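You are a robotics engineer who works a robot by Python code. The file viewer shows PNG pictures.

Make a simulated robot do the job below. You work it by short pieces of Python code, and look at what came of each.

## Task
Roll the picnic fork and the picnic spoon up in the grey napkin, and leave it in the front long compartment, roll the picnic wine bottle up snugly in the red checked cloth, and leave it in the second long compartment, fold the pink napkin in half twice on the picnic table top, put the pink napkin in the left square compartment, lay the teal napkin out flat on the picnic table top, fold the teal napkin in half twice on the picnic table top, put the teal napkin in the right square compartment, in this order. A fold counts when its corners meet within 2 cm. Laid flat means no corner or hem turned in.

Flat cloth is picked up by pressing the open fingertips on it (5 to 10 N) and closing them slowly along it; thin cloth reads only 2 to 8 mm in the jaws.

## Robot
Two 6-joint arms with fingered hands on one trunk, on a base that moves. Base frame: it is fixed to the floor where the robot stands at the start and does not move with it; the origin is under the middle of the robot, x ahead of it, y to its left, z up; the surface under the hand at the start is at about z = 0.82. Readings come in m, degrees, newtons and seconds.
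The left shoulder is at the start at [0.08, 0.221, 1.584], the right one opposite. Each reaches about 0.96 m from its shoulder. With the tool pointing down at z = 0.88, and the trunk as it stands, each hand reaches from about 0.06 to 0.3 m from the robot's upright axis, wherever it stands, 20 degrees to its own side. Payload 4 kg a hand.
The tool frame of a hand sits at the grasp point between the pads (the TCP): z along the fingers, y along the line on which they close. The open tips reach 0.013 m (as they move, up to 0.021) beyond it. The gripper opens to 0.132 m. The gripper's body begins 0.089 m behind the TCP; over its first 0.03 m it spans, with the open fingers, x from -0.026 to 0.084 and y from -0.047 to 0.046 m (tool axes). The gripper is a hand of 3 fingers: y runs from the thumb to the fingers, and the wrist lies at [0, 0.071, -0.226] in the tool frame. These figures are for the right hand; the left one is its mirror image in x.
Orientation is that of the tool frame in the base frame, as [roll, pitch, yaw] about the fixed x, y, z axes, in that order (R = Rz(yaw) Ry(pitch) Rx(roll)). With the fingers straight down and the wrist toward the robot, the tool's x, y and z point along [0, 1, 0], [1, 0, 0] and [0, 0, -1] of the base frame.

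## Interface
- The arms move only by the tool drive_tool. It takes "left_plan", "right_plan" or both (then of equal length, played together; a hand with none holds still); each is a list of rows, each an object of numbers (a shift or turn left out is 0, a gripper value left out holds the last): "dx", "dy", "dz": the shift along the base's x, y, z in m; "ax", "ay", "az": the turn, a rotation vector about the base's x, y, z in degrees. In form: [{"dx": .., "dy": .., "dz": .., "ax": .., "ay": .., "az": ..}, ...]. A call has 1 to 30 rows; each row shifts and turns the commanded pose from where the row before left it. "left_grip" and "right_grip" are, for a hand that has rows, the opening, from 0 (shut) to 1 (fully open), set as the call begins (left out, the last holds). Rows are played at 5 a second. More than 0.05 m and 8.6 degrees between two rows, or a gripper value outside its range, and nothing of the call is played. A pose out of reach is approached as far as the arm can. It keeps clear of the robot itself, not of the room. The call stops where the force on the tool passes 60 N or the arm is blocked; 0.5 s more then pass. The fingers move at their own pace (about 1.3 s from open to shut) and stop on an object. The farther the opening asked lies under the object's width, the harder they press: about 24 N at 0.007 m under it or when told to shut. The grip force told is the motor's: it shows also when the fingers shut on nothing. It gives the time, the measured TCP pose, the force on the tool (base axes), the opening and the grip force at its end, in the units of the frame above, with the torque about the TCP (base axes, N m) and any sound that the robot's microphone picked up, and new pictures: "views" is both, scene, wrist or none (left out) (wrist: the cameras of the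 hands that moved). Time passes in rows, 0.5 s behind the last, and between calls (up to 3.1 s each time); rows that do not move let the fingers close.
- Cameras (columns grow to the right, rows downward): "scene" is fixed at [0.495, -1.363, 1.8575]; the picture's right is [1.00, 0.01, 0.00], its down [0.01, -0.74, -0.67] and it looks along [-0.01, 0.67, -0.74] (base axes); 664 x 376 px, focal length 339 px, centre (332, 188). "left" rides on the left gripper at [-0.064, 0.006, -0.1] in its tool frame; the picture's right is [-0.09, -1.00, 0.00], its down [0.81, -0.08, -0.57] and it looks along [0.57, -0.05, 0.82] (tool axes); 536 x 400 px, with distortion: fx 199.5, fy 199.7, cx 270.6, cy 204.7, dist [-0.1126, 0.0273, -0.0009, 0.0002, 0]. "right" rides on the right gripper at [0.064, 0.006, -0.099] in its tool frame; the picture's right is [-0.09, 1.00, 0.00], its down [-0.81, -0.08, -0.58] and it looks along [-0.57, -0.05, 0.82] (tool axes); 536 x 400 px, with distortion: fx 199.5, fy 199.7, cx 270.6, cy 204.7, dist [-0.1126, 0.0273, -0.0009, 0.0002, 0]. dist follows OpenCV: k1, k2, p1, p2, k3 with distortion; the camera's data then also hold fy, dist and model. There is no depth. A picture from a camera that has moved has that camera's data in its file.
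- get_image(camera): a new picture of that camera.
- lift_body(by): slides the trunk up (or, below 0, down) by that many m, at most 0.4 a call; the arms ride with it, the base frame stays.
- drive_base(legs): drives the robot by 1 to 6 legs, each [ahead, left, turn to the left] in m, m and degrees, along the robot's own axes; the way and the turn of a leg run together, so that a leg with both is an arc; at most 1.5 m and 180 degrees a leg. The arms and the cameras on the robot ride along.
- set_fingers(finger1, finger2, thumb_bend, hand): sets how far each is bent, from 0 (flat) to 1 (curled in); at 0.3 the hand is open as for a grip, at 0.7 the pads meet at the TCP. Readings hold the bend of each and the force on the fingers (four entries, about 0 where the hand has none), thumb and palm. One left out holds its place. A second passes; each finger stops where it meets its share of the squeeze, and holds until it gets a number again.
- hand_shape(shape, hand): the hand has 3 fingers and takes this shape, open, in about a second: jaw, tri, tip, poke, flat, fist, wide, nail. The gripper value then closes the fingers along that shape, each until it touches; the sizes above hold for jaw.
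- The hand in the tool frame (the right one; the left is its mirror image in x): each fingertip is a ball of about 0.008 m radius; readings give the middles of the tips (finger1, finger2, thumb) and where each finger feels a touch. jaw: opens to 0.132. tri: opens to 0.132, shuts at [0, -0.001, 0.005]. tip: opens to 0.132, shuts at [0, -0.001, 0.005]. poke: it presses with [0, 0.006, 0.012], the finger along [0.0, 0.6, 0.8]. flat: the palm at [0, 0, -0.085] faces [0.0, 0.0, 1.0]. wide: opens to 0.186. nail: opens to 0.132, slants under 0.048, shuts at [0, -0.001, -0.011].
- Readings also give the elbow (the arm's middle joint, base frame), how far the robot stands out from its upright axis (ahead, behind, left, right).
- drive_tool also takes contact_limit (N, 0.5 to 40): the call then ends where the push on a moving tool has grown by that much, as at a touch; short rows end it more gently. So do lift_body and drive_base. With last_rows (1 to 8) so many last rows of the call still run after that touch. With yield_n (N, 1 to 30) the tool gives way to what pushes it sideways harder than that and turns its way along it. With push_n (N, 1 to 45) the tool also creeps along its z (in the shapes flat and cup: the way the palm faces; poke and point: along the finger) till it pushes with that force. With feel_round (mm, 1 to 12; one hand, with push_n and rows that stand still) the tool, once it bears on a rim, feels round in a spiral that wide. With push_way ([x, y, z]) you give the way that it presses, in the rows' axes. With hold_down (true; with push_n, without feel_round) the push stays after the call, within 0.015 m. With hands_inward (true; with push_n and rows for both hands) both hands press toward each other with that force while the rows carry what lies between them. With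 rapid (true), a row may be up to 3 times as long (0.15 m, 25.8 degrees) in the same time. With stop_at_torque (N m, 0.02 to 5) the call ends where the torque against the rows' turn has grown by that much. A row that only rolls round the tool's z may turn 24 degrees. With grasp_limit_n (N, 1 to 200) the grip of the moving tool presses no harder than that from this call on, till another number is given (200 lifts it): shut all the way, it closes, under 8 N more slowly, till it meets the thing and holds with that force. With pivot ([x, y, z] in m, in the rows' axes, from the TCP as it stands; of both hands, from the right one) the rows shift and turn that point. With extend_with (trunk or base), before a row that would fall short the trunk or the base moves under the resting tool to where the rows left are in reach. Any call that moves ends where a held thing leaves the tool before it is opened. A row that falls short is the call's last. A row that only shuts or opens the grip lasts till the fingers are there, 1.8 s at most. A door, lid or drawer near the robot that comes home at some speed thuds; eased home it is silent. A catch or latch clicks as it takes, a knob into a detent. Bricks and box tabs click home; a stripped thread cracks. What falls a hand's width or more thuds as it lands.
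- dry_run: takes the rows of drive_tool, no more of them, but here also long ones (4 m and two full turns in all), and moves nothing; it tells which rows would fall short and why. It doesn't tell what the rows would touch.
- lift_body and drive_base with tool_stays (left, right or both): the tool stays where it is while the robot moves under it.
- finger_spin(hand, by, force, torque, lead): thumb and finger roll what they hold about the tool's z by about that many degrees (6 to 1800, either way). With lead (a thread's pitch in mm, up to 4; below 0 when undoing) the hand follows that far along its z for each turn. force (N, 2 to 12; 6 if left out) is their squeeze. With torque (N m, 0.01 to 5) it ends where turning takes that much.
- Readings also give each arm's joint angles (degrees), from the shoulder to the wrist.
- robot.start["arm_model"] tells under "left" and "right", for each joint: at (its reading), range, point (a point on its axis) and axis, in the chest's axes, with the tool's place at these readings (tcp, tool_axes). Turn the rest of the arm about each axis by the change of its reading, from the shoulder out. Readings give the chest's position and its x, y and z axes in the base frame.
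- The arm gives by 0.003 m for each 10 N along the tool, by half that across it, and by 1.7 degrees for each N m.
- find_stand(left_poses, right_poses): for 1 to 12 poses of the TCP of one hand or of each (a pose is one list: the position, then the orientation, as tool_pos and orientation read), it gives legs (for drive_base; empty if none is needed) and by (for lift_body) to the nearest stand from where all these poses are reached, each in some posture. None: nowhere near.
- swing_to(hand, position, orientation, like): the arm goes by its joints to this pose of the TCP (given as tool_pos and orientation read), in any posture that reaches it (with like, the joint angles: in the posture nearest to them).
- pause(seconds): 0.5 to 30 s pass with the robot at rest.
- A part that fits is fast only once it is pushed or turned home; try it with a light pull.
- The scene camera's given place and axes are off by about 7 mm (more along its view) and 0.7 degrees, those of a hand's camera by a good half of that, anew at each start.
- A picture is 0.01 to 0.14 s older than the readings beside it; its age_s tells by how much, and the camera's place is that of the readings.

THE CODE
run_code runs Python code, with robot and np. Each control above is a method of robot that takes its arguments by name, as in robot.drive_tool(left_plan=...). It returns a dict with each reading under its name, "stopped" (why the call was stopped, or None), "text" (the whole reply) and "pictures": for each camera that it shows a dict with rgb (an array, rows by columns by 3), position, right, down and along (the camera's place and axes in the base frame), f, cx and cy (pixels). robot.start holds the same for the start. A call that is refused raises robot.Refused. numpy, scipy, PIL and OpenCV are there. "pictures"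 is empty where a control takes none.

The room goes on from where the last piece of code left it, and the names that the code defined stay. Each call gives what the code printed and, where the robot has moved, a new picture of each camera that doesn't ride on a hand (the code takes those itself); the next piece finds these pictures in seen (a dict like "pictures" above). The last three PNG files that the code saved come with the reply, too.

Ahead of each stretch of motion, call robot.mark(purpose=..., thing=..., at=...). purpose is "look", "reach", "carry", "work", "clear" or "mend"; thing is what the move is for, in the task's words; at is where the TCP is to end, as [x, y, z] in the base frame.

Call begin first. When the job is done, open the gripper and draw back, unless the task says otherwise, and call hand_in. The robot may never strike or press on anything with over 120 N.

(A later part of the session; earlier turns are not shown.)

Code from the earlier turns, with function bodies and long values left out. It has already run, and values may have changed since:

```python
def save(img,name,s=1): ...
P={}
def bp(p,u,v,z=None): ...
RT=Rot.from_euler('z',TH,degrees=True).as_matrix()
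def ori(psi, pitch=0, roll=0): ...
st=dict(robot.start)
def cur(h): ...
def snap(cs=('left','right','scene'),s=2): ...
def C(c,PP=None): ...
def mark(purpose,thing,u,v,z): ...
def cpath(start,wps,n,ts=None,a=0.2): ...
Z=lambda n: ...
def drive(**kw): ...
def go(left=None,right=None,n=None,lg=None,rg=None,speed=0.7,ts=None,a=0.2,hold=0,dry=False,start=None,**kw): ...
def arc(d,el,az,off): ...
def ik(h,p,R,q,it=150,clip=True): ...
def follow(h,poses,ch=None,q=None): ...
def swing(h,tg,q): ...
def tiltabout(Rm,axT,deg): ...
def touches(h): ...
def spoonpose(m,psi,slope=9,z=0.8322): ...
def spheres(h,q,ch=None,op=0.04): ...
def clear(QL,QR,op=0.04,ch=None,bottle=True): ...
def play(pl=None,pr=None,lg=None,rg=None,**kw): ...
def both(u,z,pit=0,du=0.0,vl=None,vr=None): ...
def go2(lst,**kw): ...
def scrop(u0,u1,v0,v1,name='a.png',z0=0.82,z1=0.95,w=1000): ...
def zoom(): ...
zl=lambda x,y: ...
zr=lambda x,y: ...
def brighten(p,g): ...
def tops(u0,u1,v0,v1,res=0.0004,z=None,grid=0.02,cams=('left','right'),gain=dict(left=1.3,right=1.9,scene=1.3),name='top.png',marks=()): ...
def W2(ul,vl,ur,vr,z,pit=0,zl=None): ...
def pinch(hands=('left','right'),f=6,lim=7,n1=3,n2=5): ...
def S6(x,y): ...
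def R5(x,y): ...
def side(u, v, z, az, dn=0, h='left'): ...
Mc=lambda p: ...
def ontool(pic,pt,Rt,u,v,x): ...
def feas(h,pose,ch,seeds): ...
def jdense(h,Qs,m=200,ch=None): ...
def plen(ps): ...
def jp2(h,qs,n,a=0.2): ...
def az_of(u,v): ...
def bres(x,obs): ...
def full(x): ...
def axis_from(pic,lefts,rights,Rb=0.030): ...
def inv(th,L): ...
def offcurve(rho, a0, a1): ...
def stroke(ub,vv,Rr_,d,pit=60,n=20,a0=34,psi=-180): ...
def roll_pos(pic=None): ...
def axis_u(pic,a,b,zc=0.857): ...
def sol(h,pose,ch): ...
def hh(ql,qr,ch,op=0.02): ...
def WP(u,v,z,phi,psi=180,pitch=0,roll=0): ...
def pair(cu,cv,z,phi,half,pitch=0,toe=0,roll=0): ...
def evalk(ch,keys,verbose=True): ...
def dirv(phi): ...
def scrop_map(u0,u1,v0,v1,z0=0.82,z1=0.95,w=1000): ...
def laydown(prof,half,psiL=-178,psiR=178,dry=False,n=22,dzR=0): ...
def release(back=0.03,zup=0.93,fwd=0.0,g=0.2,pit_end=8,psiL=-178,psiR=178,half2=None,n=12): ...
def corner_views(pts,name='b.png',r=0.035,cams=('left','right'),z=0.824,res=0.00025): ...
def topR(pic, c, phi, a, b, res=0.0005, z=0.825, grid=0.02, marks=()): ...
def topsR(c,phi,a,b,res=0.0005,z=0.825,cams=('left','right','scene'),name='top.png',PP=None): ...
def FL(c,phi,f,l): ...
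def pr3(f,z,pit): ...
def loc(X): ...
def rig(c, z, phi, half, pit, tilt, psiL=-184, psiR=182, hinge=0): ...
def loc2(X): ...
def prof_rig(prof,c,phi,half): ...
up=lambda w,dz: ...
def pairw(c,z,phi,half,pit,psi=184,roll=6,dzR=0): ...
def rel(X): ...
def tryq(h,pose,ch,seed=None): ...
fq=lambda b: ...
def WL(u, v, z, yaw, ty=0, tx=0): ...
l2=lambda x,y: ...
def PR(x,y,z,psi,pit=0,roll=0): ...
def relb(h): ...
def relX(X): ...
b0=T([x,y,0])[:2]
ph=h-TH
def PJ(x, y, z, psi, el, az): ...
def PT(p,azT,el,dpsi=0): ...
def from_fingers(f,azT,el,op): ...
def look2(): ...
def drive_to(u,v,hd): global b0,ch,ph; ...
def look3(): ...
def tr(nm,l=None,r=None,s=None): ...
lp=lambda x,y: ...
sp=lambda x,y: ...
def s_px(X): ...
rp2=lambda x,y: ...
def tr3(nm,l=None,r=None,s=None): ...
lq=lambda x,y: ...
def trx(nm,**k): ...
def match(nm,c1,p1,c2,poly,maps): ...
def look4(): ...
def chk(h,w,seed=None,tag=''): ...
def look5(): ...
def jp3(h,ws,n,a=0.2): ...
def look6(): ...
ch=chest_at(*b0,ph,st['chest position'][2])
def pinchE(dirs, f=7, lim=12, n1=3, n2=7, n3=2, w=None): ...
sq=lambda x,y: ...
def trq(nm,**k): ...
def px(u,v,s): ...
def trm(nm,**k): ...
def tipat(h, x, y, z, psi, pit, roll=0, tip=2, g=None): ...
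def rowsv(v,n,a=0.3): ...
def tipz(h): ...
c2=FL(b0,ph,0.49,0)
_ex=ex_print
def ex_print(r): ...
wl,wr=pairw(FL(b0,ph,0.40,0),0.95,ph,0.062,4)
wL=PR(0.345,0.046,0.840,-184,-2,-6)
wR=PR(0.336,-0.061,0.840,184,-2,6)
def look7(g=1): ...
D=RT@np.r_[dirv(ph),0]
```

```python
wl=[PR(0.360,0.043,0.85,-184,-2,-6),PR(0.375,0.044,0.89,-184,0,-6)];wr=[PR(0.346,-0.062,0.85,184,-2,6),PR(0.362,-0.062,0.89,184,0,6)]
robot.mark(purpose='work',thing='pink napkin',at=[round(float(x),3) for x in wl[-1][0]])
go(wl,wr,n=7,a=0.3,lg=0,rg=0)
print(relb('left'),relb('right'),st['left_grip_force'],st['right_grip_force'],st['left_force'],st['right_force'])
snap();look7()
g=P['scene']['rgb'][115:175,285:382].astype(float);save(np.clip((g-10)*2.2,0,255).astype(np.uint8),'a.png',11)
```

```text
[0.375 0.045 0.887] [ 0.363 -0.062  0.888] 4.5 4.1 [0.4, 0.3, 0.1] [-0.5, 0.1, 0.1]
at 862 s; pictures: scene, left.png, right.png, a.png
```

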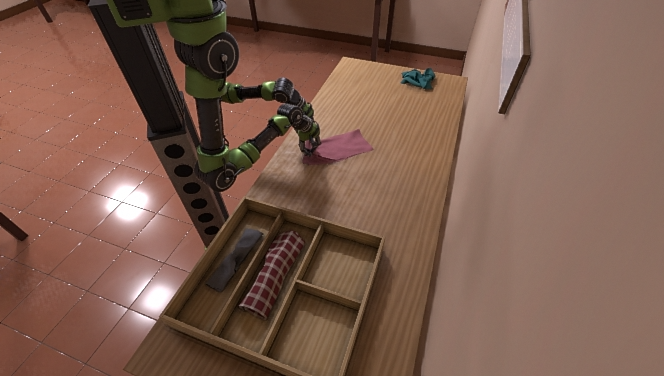

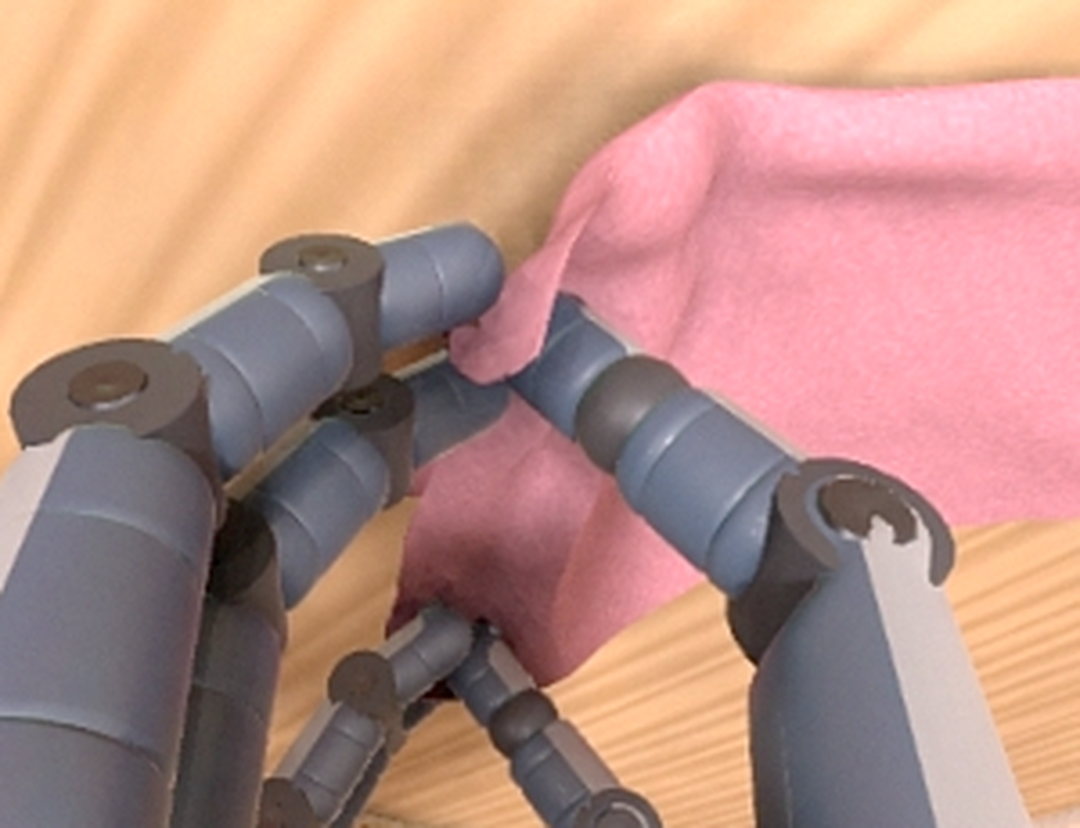

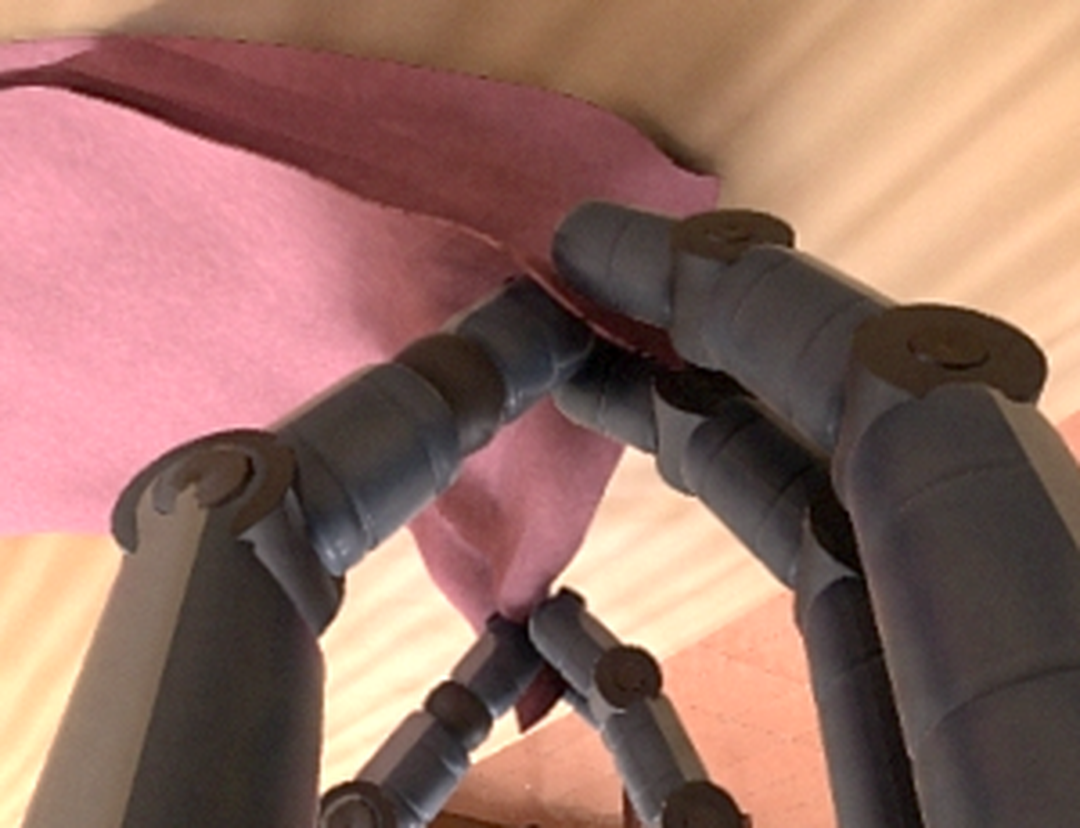

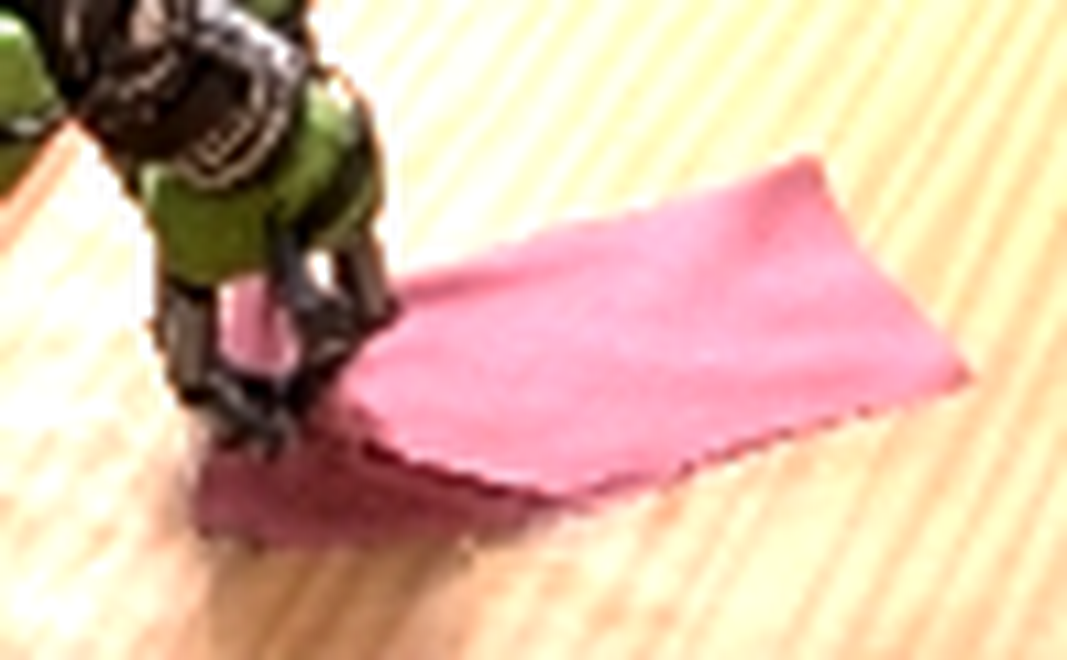

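```python
prof=[(0.405,0.932,-2),(0.46,0.962,-5),(0.52,0.955,-9),(0.585,0.905,-14)]
wl=[PR(x+0.004,0.046,z,-184,pit,-6) for x,z,pit in prof];wr=[PR(x+0.006*(x>0.5),-0.060,z,184,pit,6) for x,z,pit in prof]
robot.mark(purpose='work',thing='pink napkin',at=[round(float(x),3) for x in wl[-1][0]])
go(wl,wr,n=16,a=0.25,lg=0,rg=0)
print(relb('left'),relb('right'),st['left_force'],st['right_force'])
snap();look5()
g=P['scene']['rgb'][105:175,295:392].astype(float);save(np.clip((g-10)*2.0,0,255).astype(np.uint8),'a.png',11)
```

```text
[0.589 0.045 0.905] [ 0.591 -0.061  0.904] [0.0, 0.3, -0.3] [0.2, 0.4, 0.4]
at 867 s; pictures: scene, left.png, right.png, a.png
```

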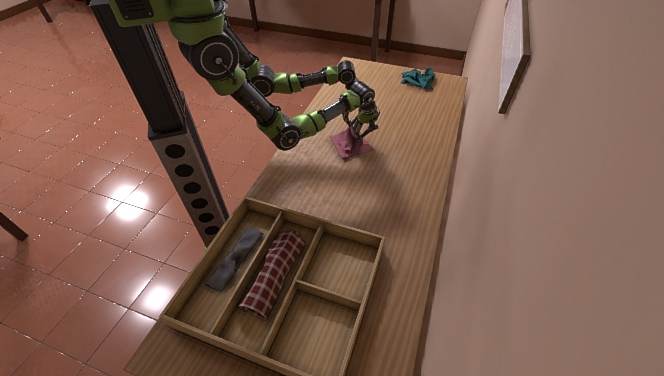

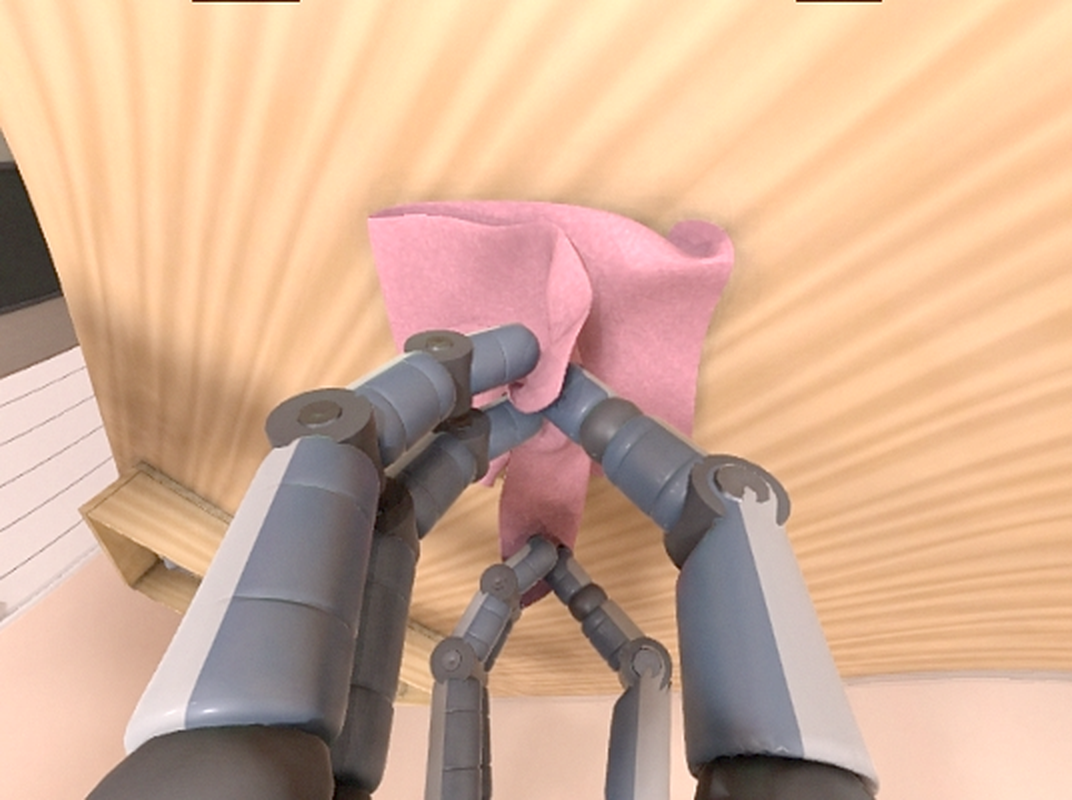

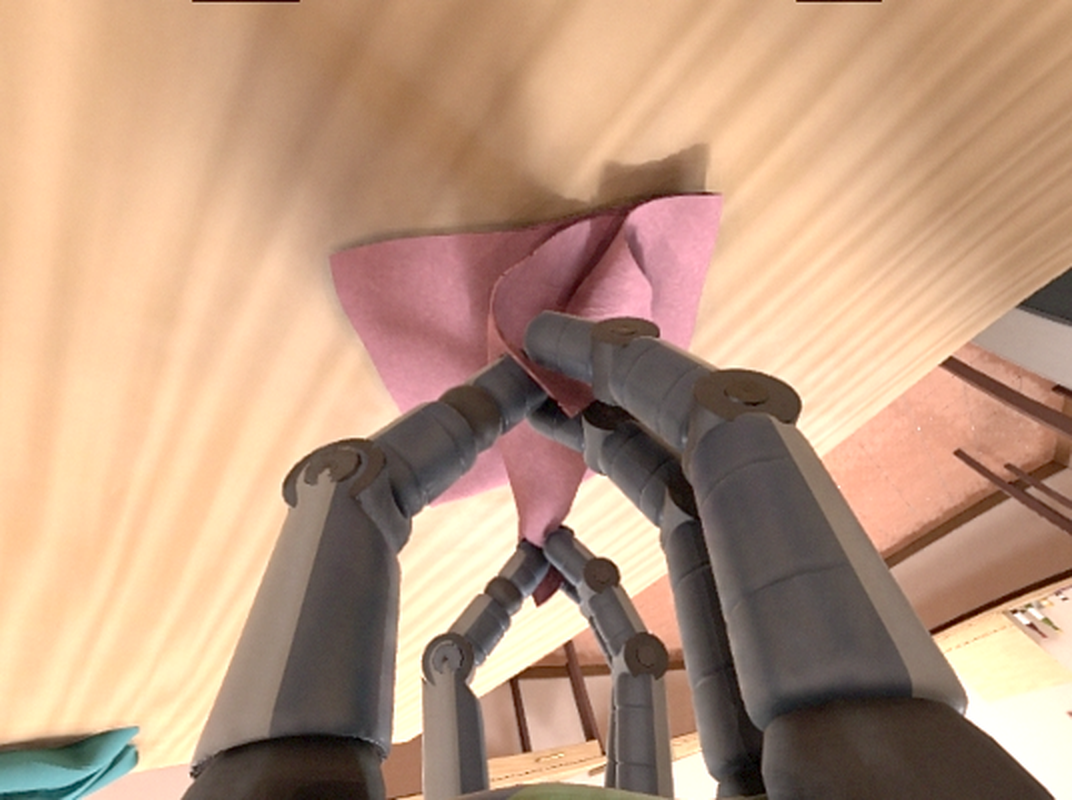

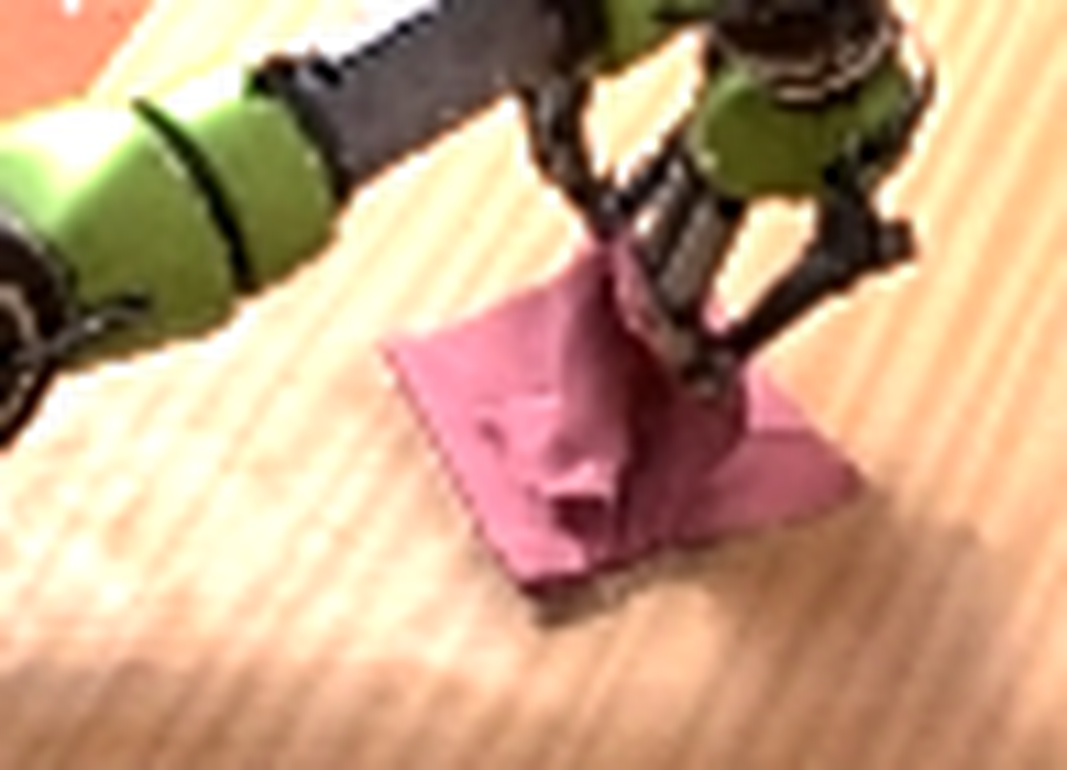

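```python
snap();c2=FL(b0,ph,0.57,0);topsR(c2,ph,0.14,0.13,res=0.00035,cams=('left','right'),name='b.png')
save(np.clip((P['right']['rgb'][80:260,150:380]/255.)**0.9*400,0,255).astype(np.uint8),'right.png',5)
print(tipz('left'),tipz('right'))
```

```text
[array([0.58 , 0.058, 0.901]), array([0.582, 0.034, 0.901]), array([0.595, 0.045, 0.899])] [array([ 0.586, -0.073,  0.899]), array([ 0.587, -0.05 ,  0.902]), array([ 0.597, -0.06 ,  0.9  ])]
at 872 s; pictures: left.png, b.png, right.png
```

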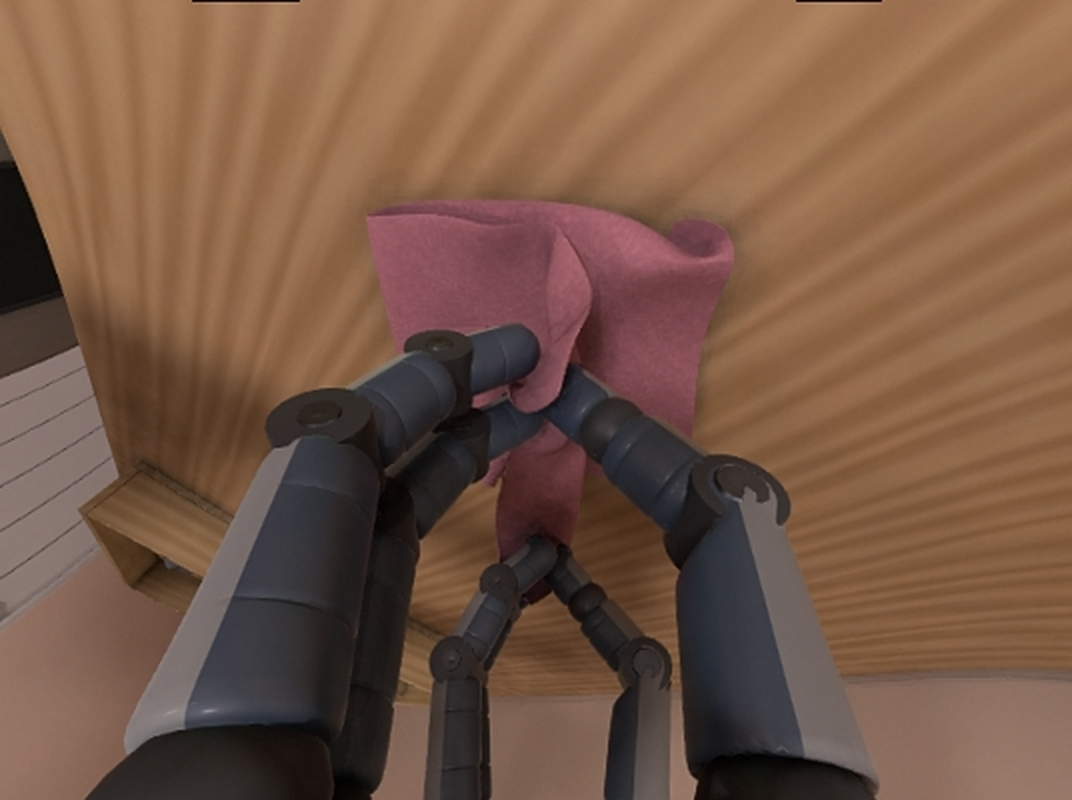

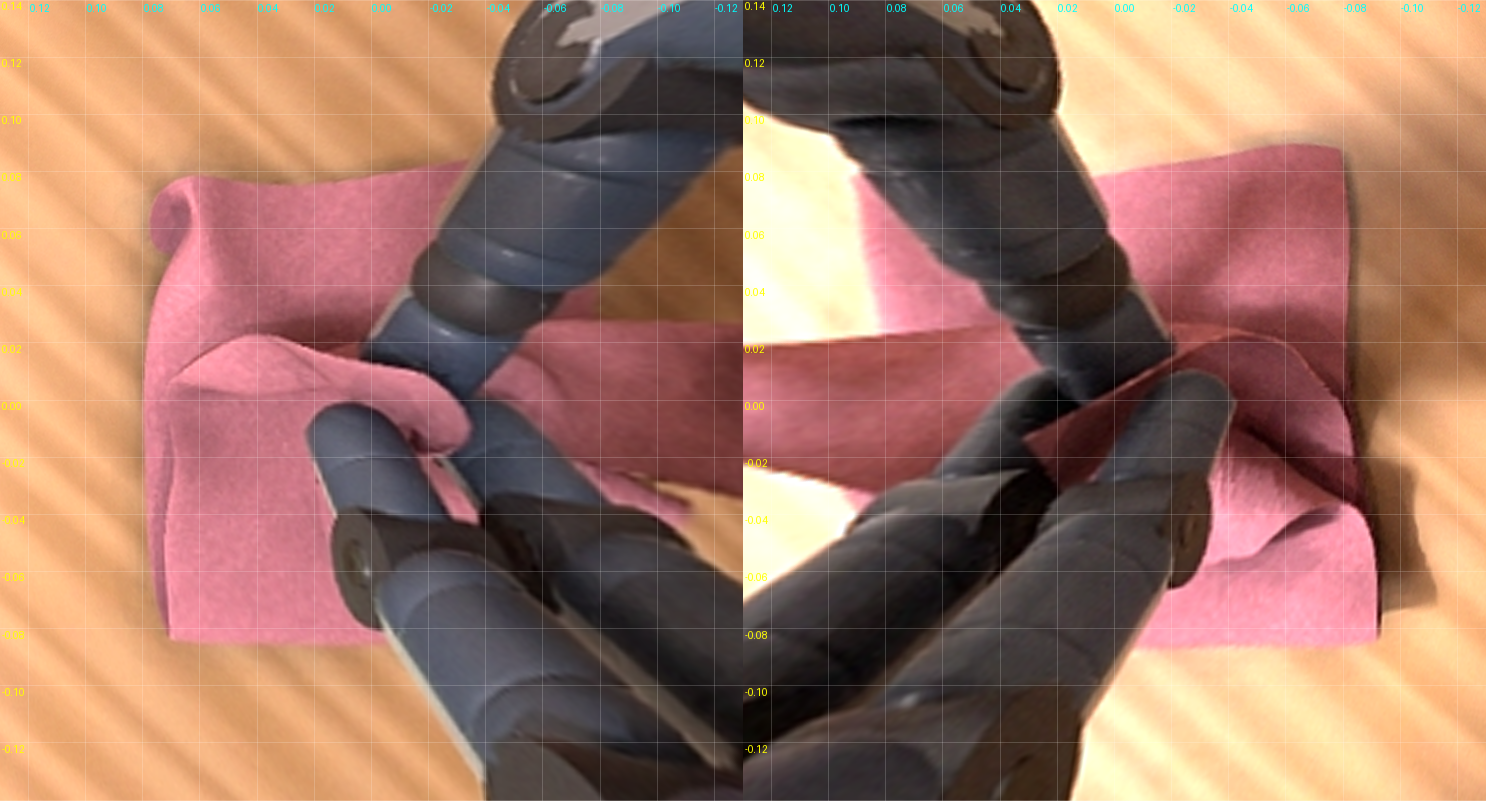

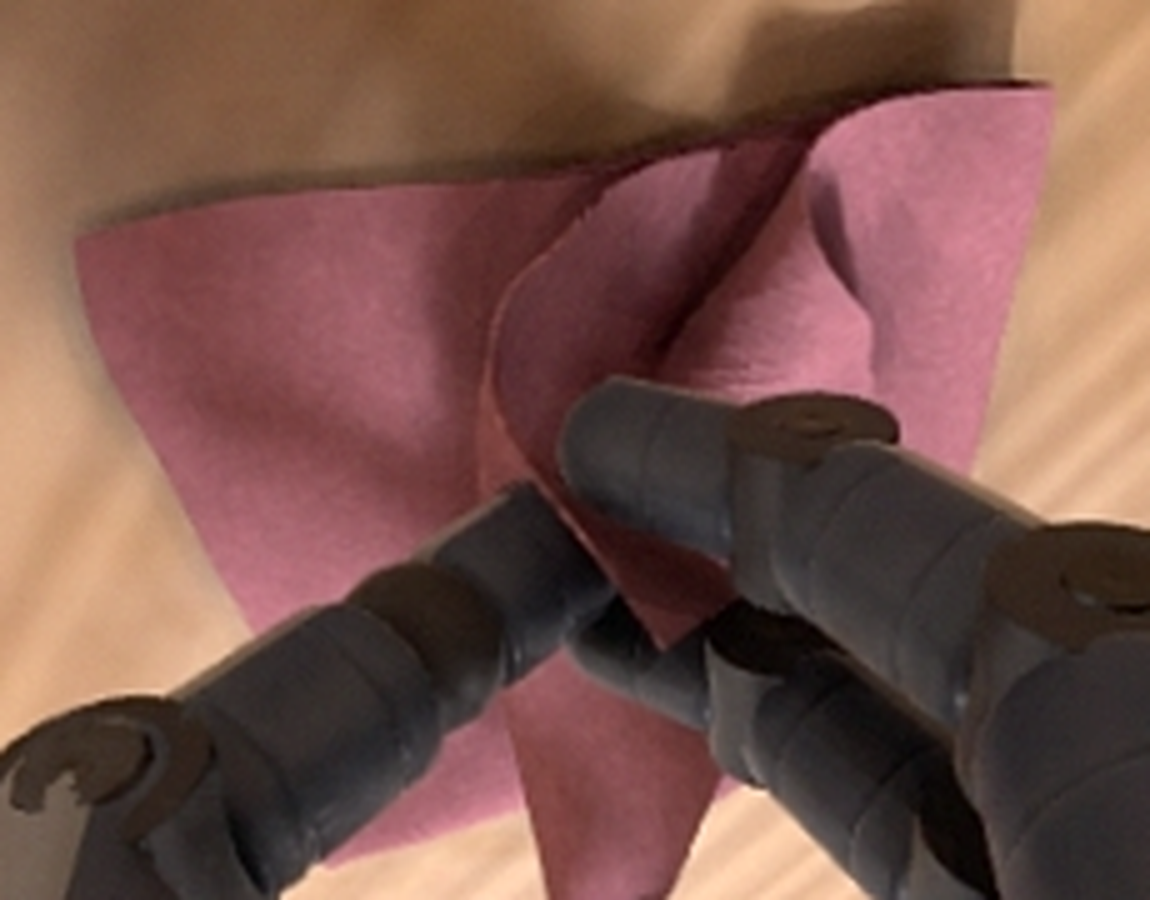

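```python
import inspect
snap()
print(st.keys())
```

```text
dict_keys(['stopped', 'text', 't', 'left_tool_pos', 'left_orientation', 'left_force', 'left_ft_torque', 'left_opening', 'left_grip_force', 'left_shape', 'left_bend', 'left_finger forces', 'left_fingertips', 'left_joint angles', 'left_elbow', 'right_tool_pos', 'right_orientation', 'right_force', 'right_ft_torque', 'right_opening', 'right_grip_force', 'right_shape', 'right_bend', 'right_finger forces', 'right_fingertips', 'right_joint angles', 'right_elbow', 'trunk travel left (down, up)', 'robot x, y, heading', 'stands out', 'chest position', 'chest axes', 'pictures', 'arm_model', "left joints allow a turn about the tool's z of", "right joints allow a turn about the tool's z of", 'left_mean force', 'right_mean force', 'left_touch', 'right_touch', 'stopped in row 5 (right hand)', 'left hand out of reach, approached as far as the arm can', 'stopped in row 7 (left hand)', 'stopped in row 4 (left hand)', 'stopped in row 12 (right hand)', 'stopped in row 10 (left hand)', 'stopped in row 3 (left hand)', 'cut short', 'right hand out of reach, approached as far as the arm can', 'right_still pressing with', 'left_still pressing with'])
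at 876 s; pictures: left.png, right.png
```

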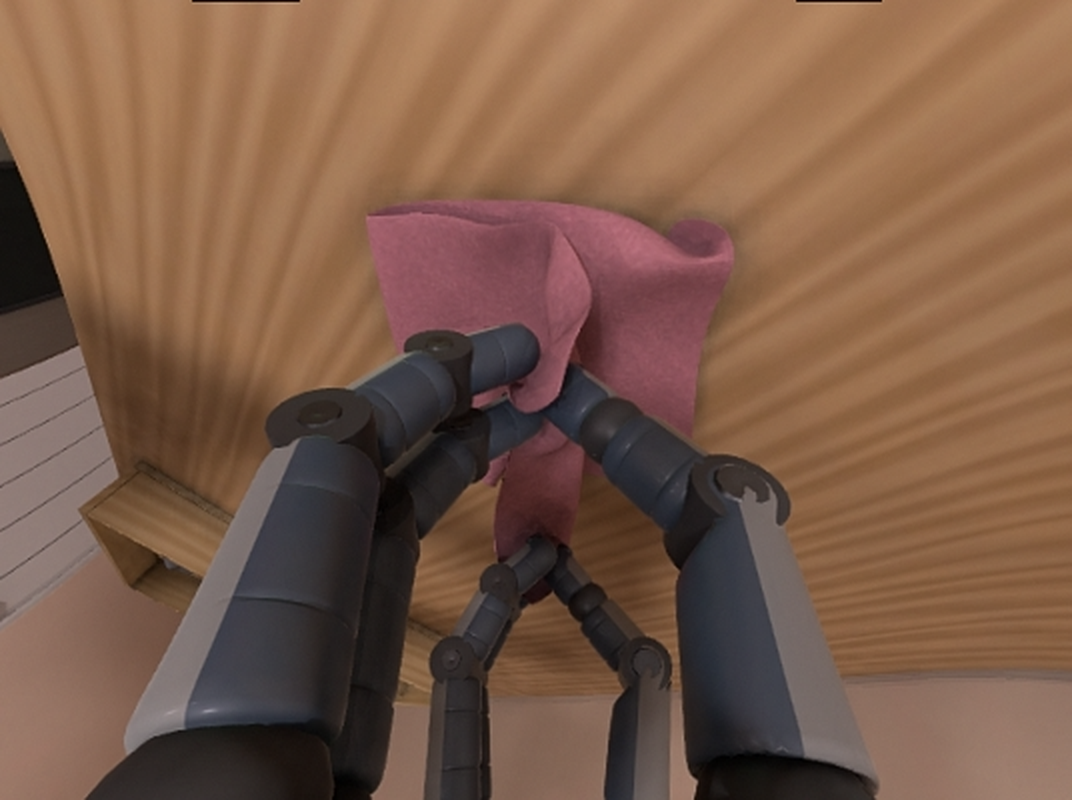

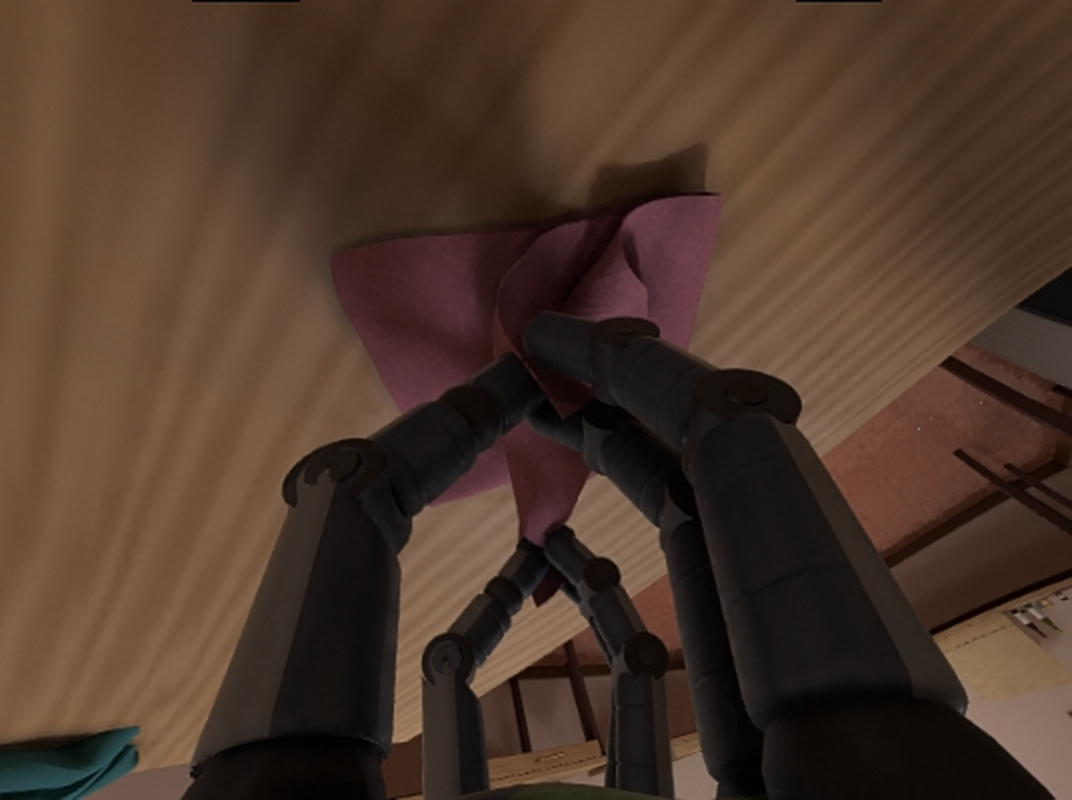

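```python
look5()
print(relb('left'),relb('right'),st['left_opening'],st['right_opening'])
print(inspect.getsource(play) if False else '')
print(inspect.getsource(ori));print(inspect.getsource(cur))
```

```text
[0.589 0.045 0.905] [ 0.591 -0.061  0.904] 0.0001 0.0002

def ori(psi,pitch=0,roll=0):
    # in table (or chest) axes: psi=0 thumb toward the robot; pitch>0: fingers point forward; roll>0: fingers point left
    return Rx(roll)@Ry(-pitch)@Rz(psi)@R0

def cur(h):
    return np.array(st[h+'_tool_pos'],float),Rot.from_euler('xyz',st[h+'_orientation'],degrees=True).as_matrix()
at 876 s; pictures: left.png, right.png, a.png
```

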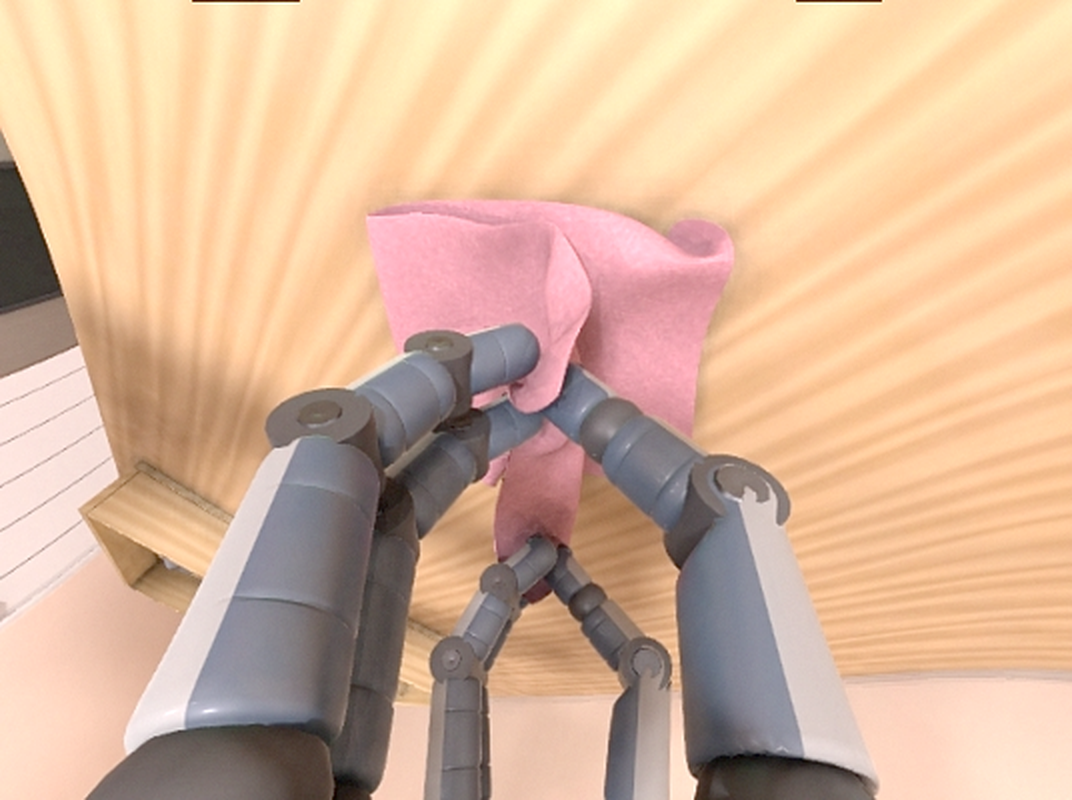

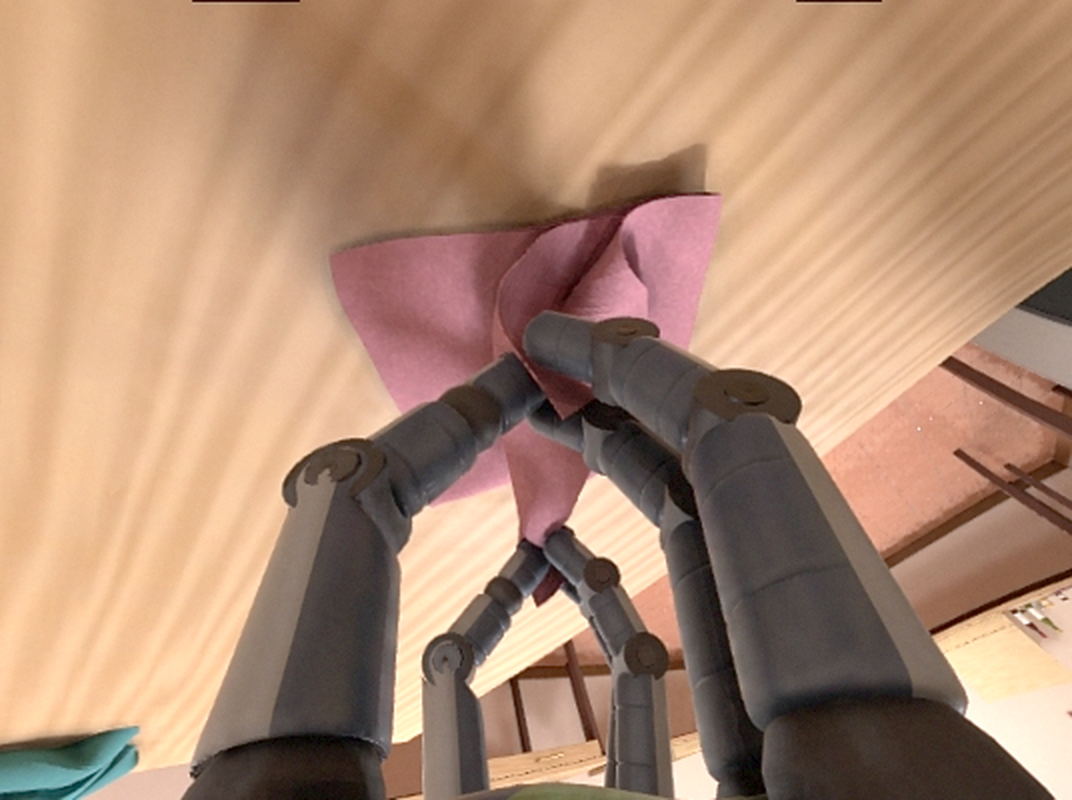

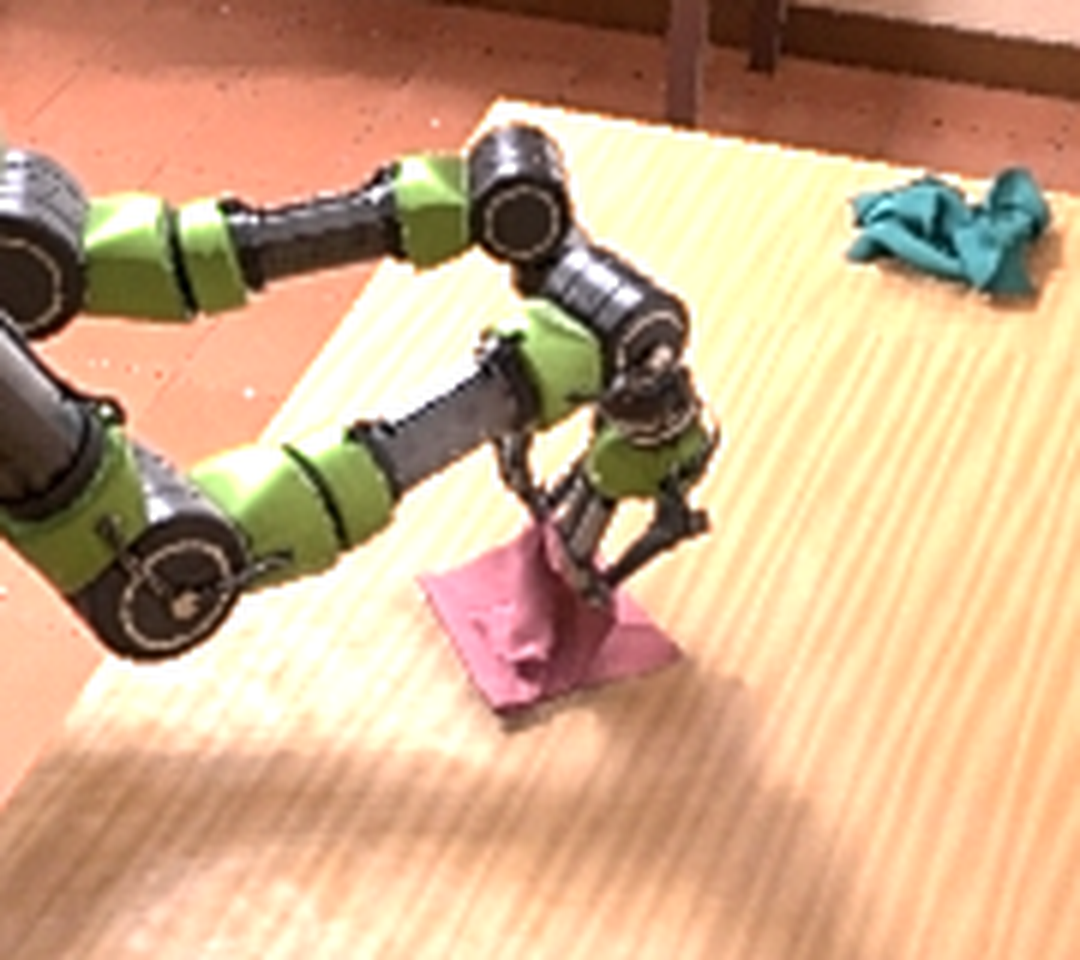

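```python
L=[PR(0.611,0.046,0.876,-184,-16,-6),PR(0.624,0.046,0.849,-184,-18,-6)]
R_=[PR(0.620,-0.060,0.876,184,-16,6),PR(0.640,-0.060,0.847,184,-18,6)]
robot.mark(purpose='work',thing='pink napkin',at=R_[-1][0].tolist())
go(L,R_,n=8,lg=0,rg=0)
print(relb('left'),relb('right'),st['left_force'],st['right_force'])
snap();look5()
```

```text
[0.624 0.045 0.849] [ 0.642 -0.059  0.846] [0.6, -1.6, 0.2] [-0.1, 0.4, 0.1]
at 878 s; pictures: scene, left.png, right.png, a.png
```

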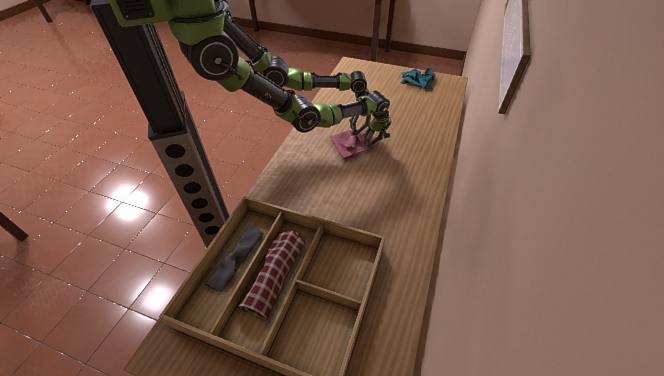

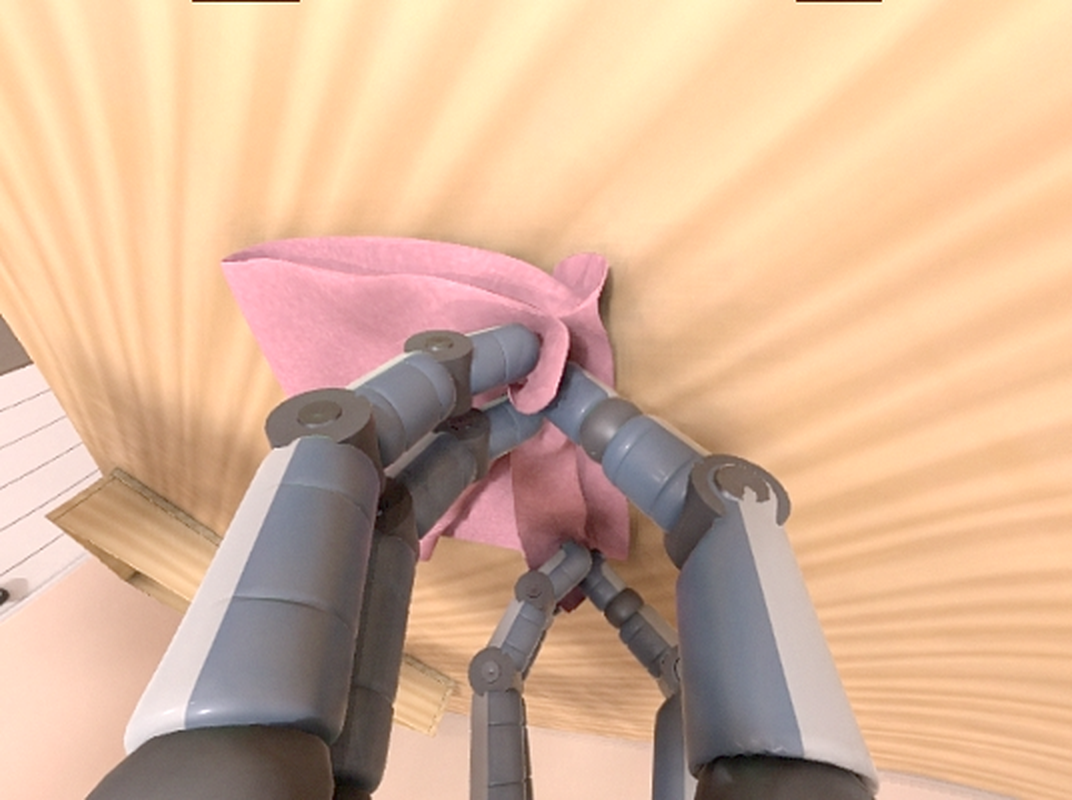

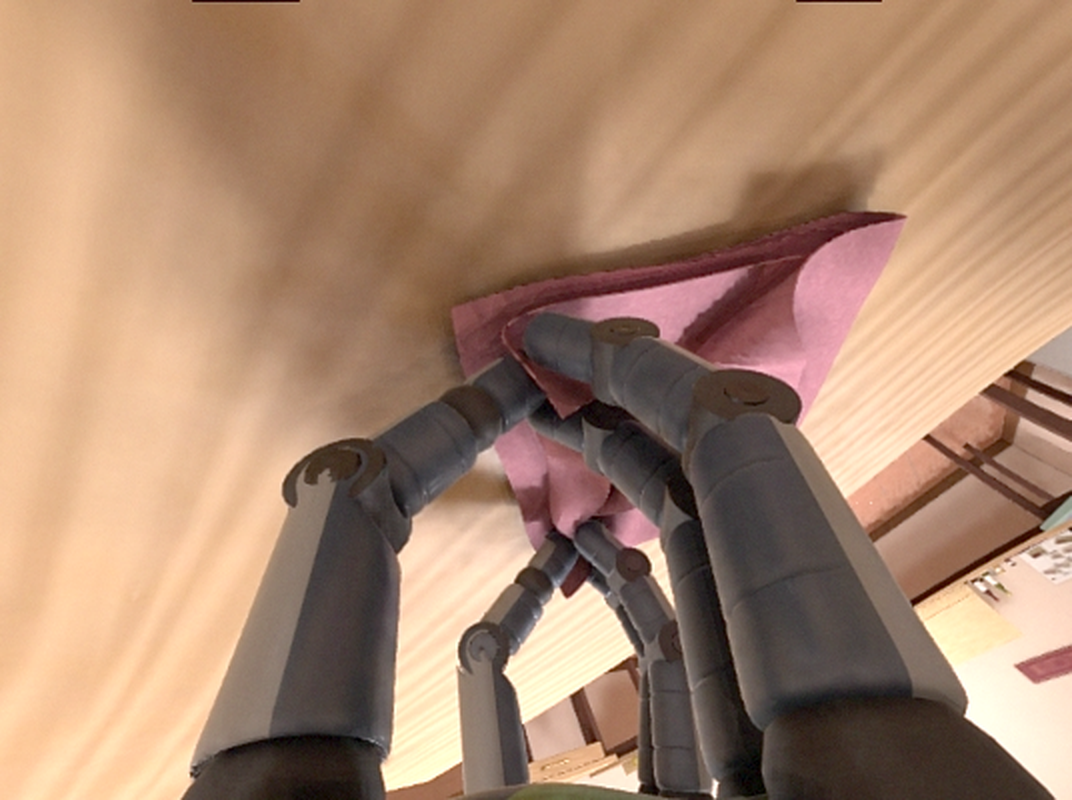

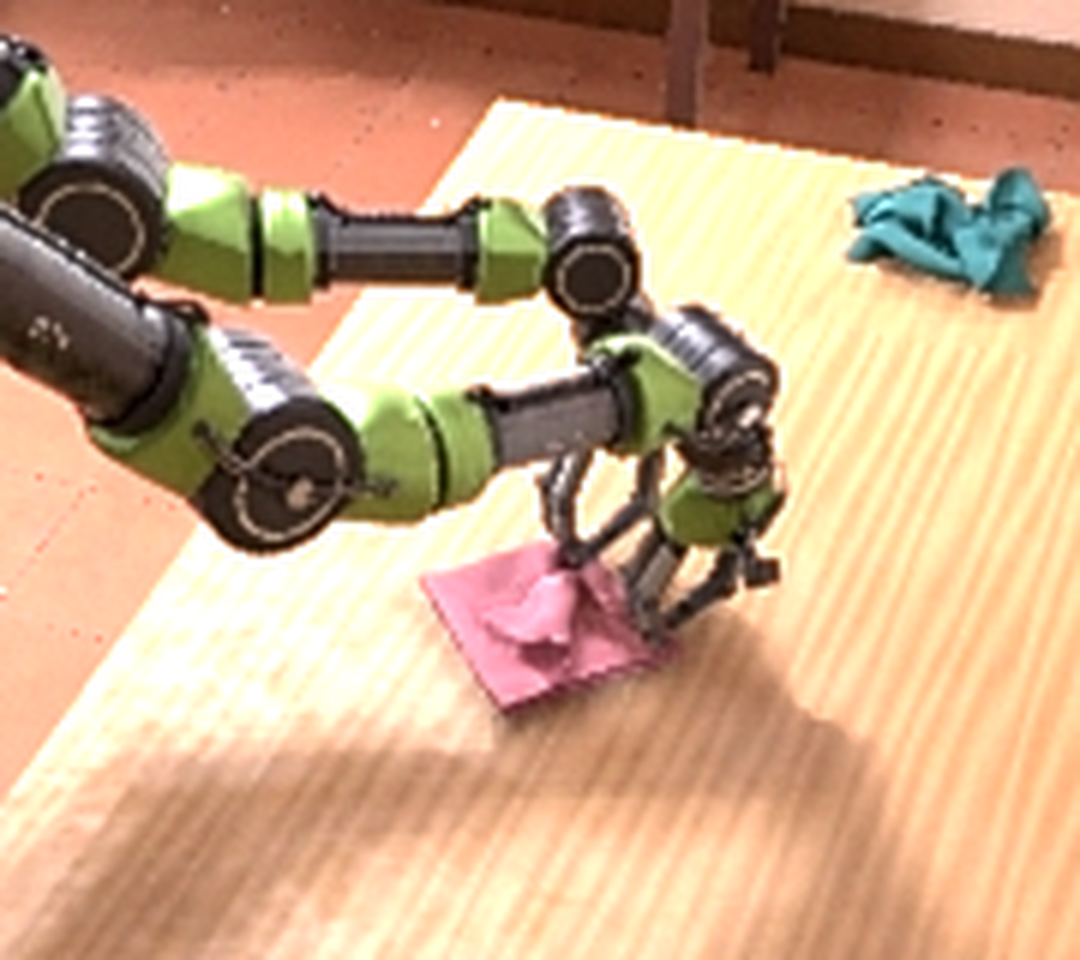

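```python
def rb(c,u,v,z=0.825,s=2):return relX(bp(C(c),(u+.5)/s-.5,(v+.5)/s-.5,z))
print('Kb',rb('right',453,305),'crease2 R',rb('right',905,216,0.835),'side',rb('right',600,290,0.832), rb('right',520,320,0.835))
print('crease2 L',rb('left',222,262,0.83),'far end',rb('left',605,258,0.835),'Kb from left',rb('left',628,558))
def sc(u,v,z):return relX(bp(C('scene'),260+(u+.5)/6-.5,40+(v+.5)/6-.5,z))
print('scene',sc(422,578,0.828),sc(505,712,0.832),sc(680,652,0.825),'A4',sc(488,620,0.84),'roll',sc(565,640,0.85))
topsR(FL(b0,ph,0.57,0),ph,0.12,0.12,res=0.0005,z=0.83)
look7()
```

```text
Kb [ 0.661 -0.077  0.825] crease2 R [ 0.492 -0.097  0.835] side [ 0.617 -0.079  0.832] [ 0.644 -0.075  0.835]
crease2 L [0.482 0.068 0.83 ] far end [0.637 0.083 0.835] Kb from left [ 0.662 -0.07   0.825]
scene [0.503 0.077 0.828] [ 0.509 -0.094  0.832] [ 0.66  -0.069  0.825] A4 [ 0.529 -0.002  0.84 ] roll [ 0.571 -0.053  0.85 ]
at 878 s; pictures: top.png, left.png, right.png
```

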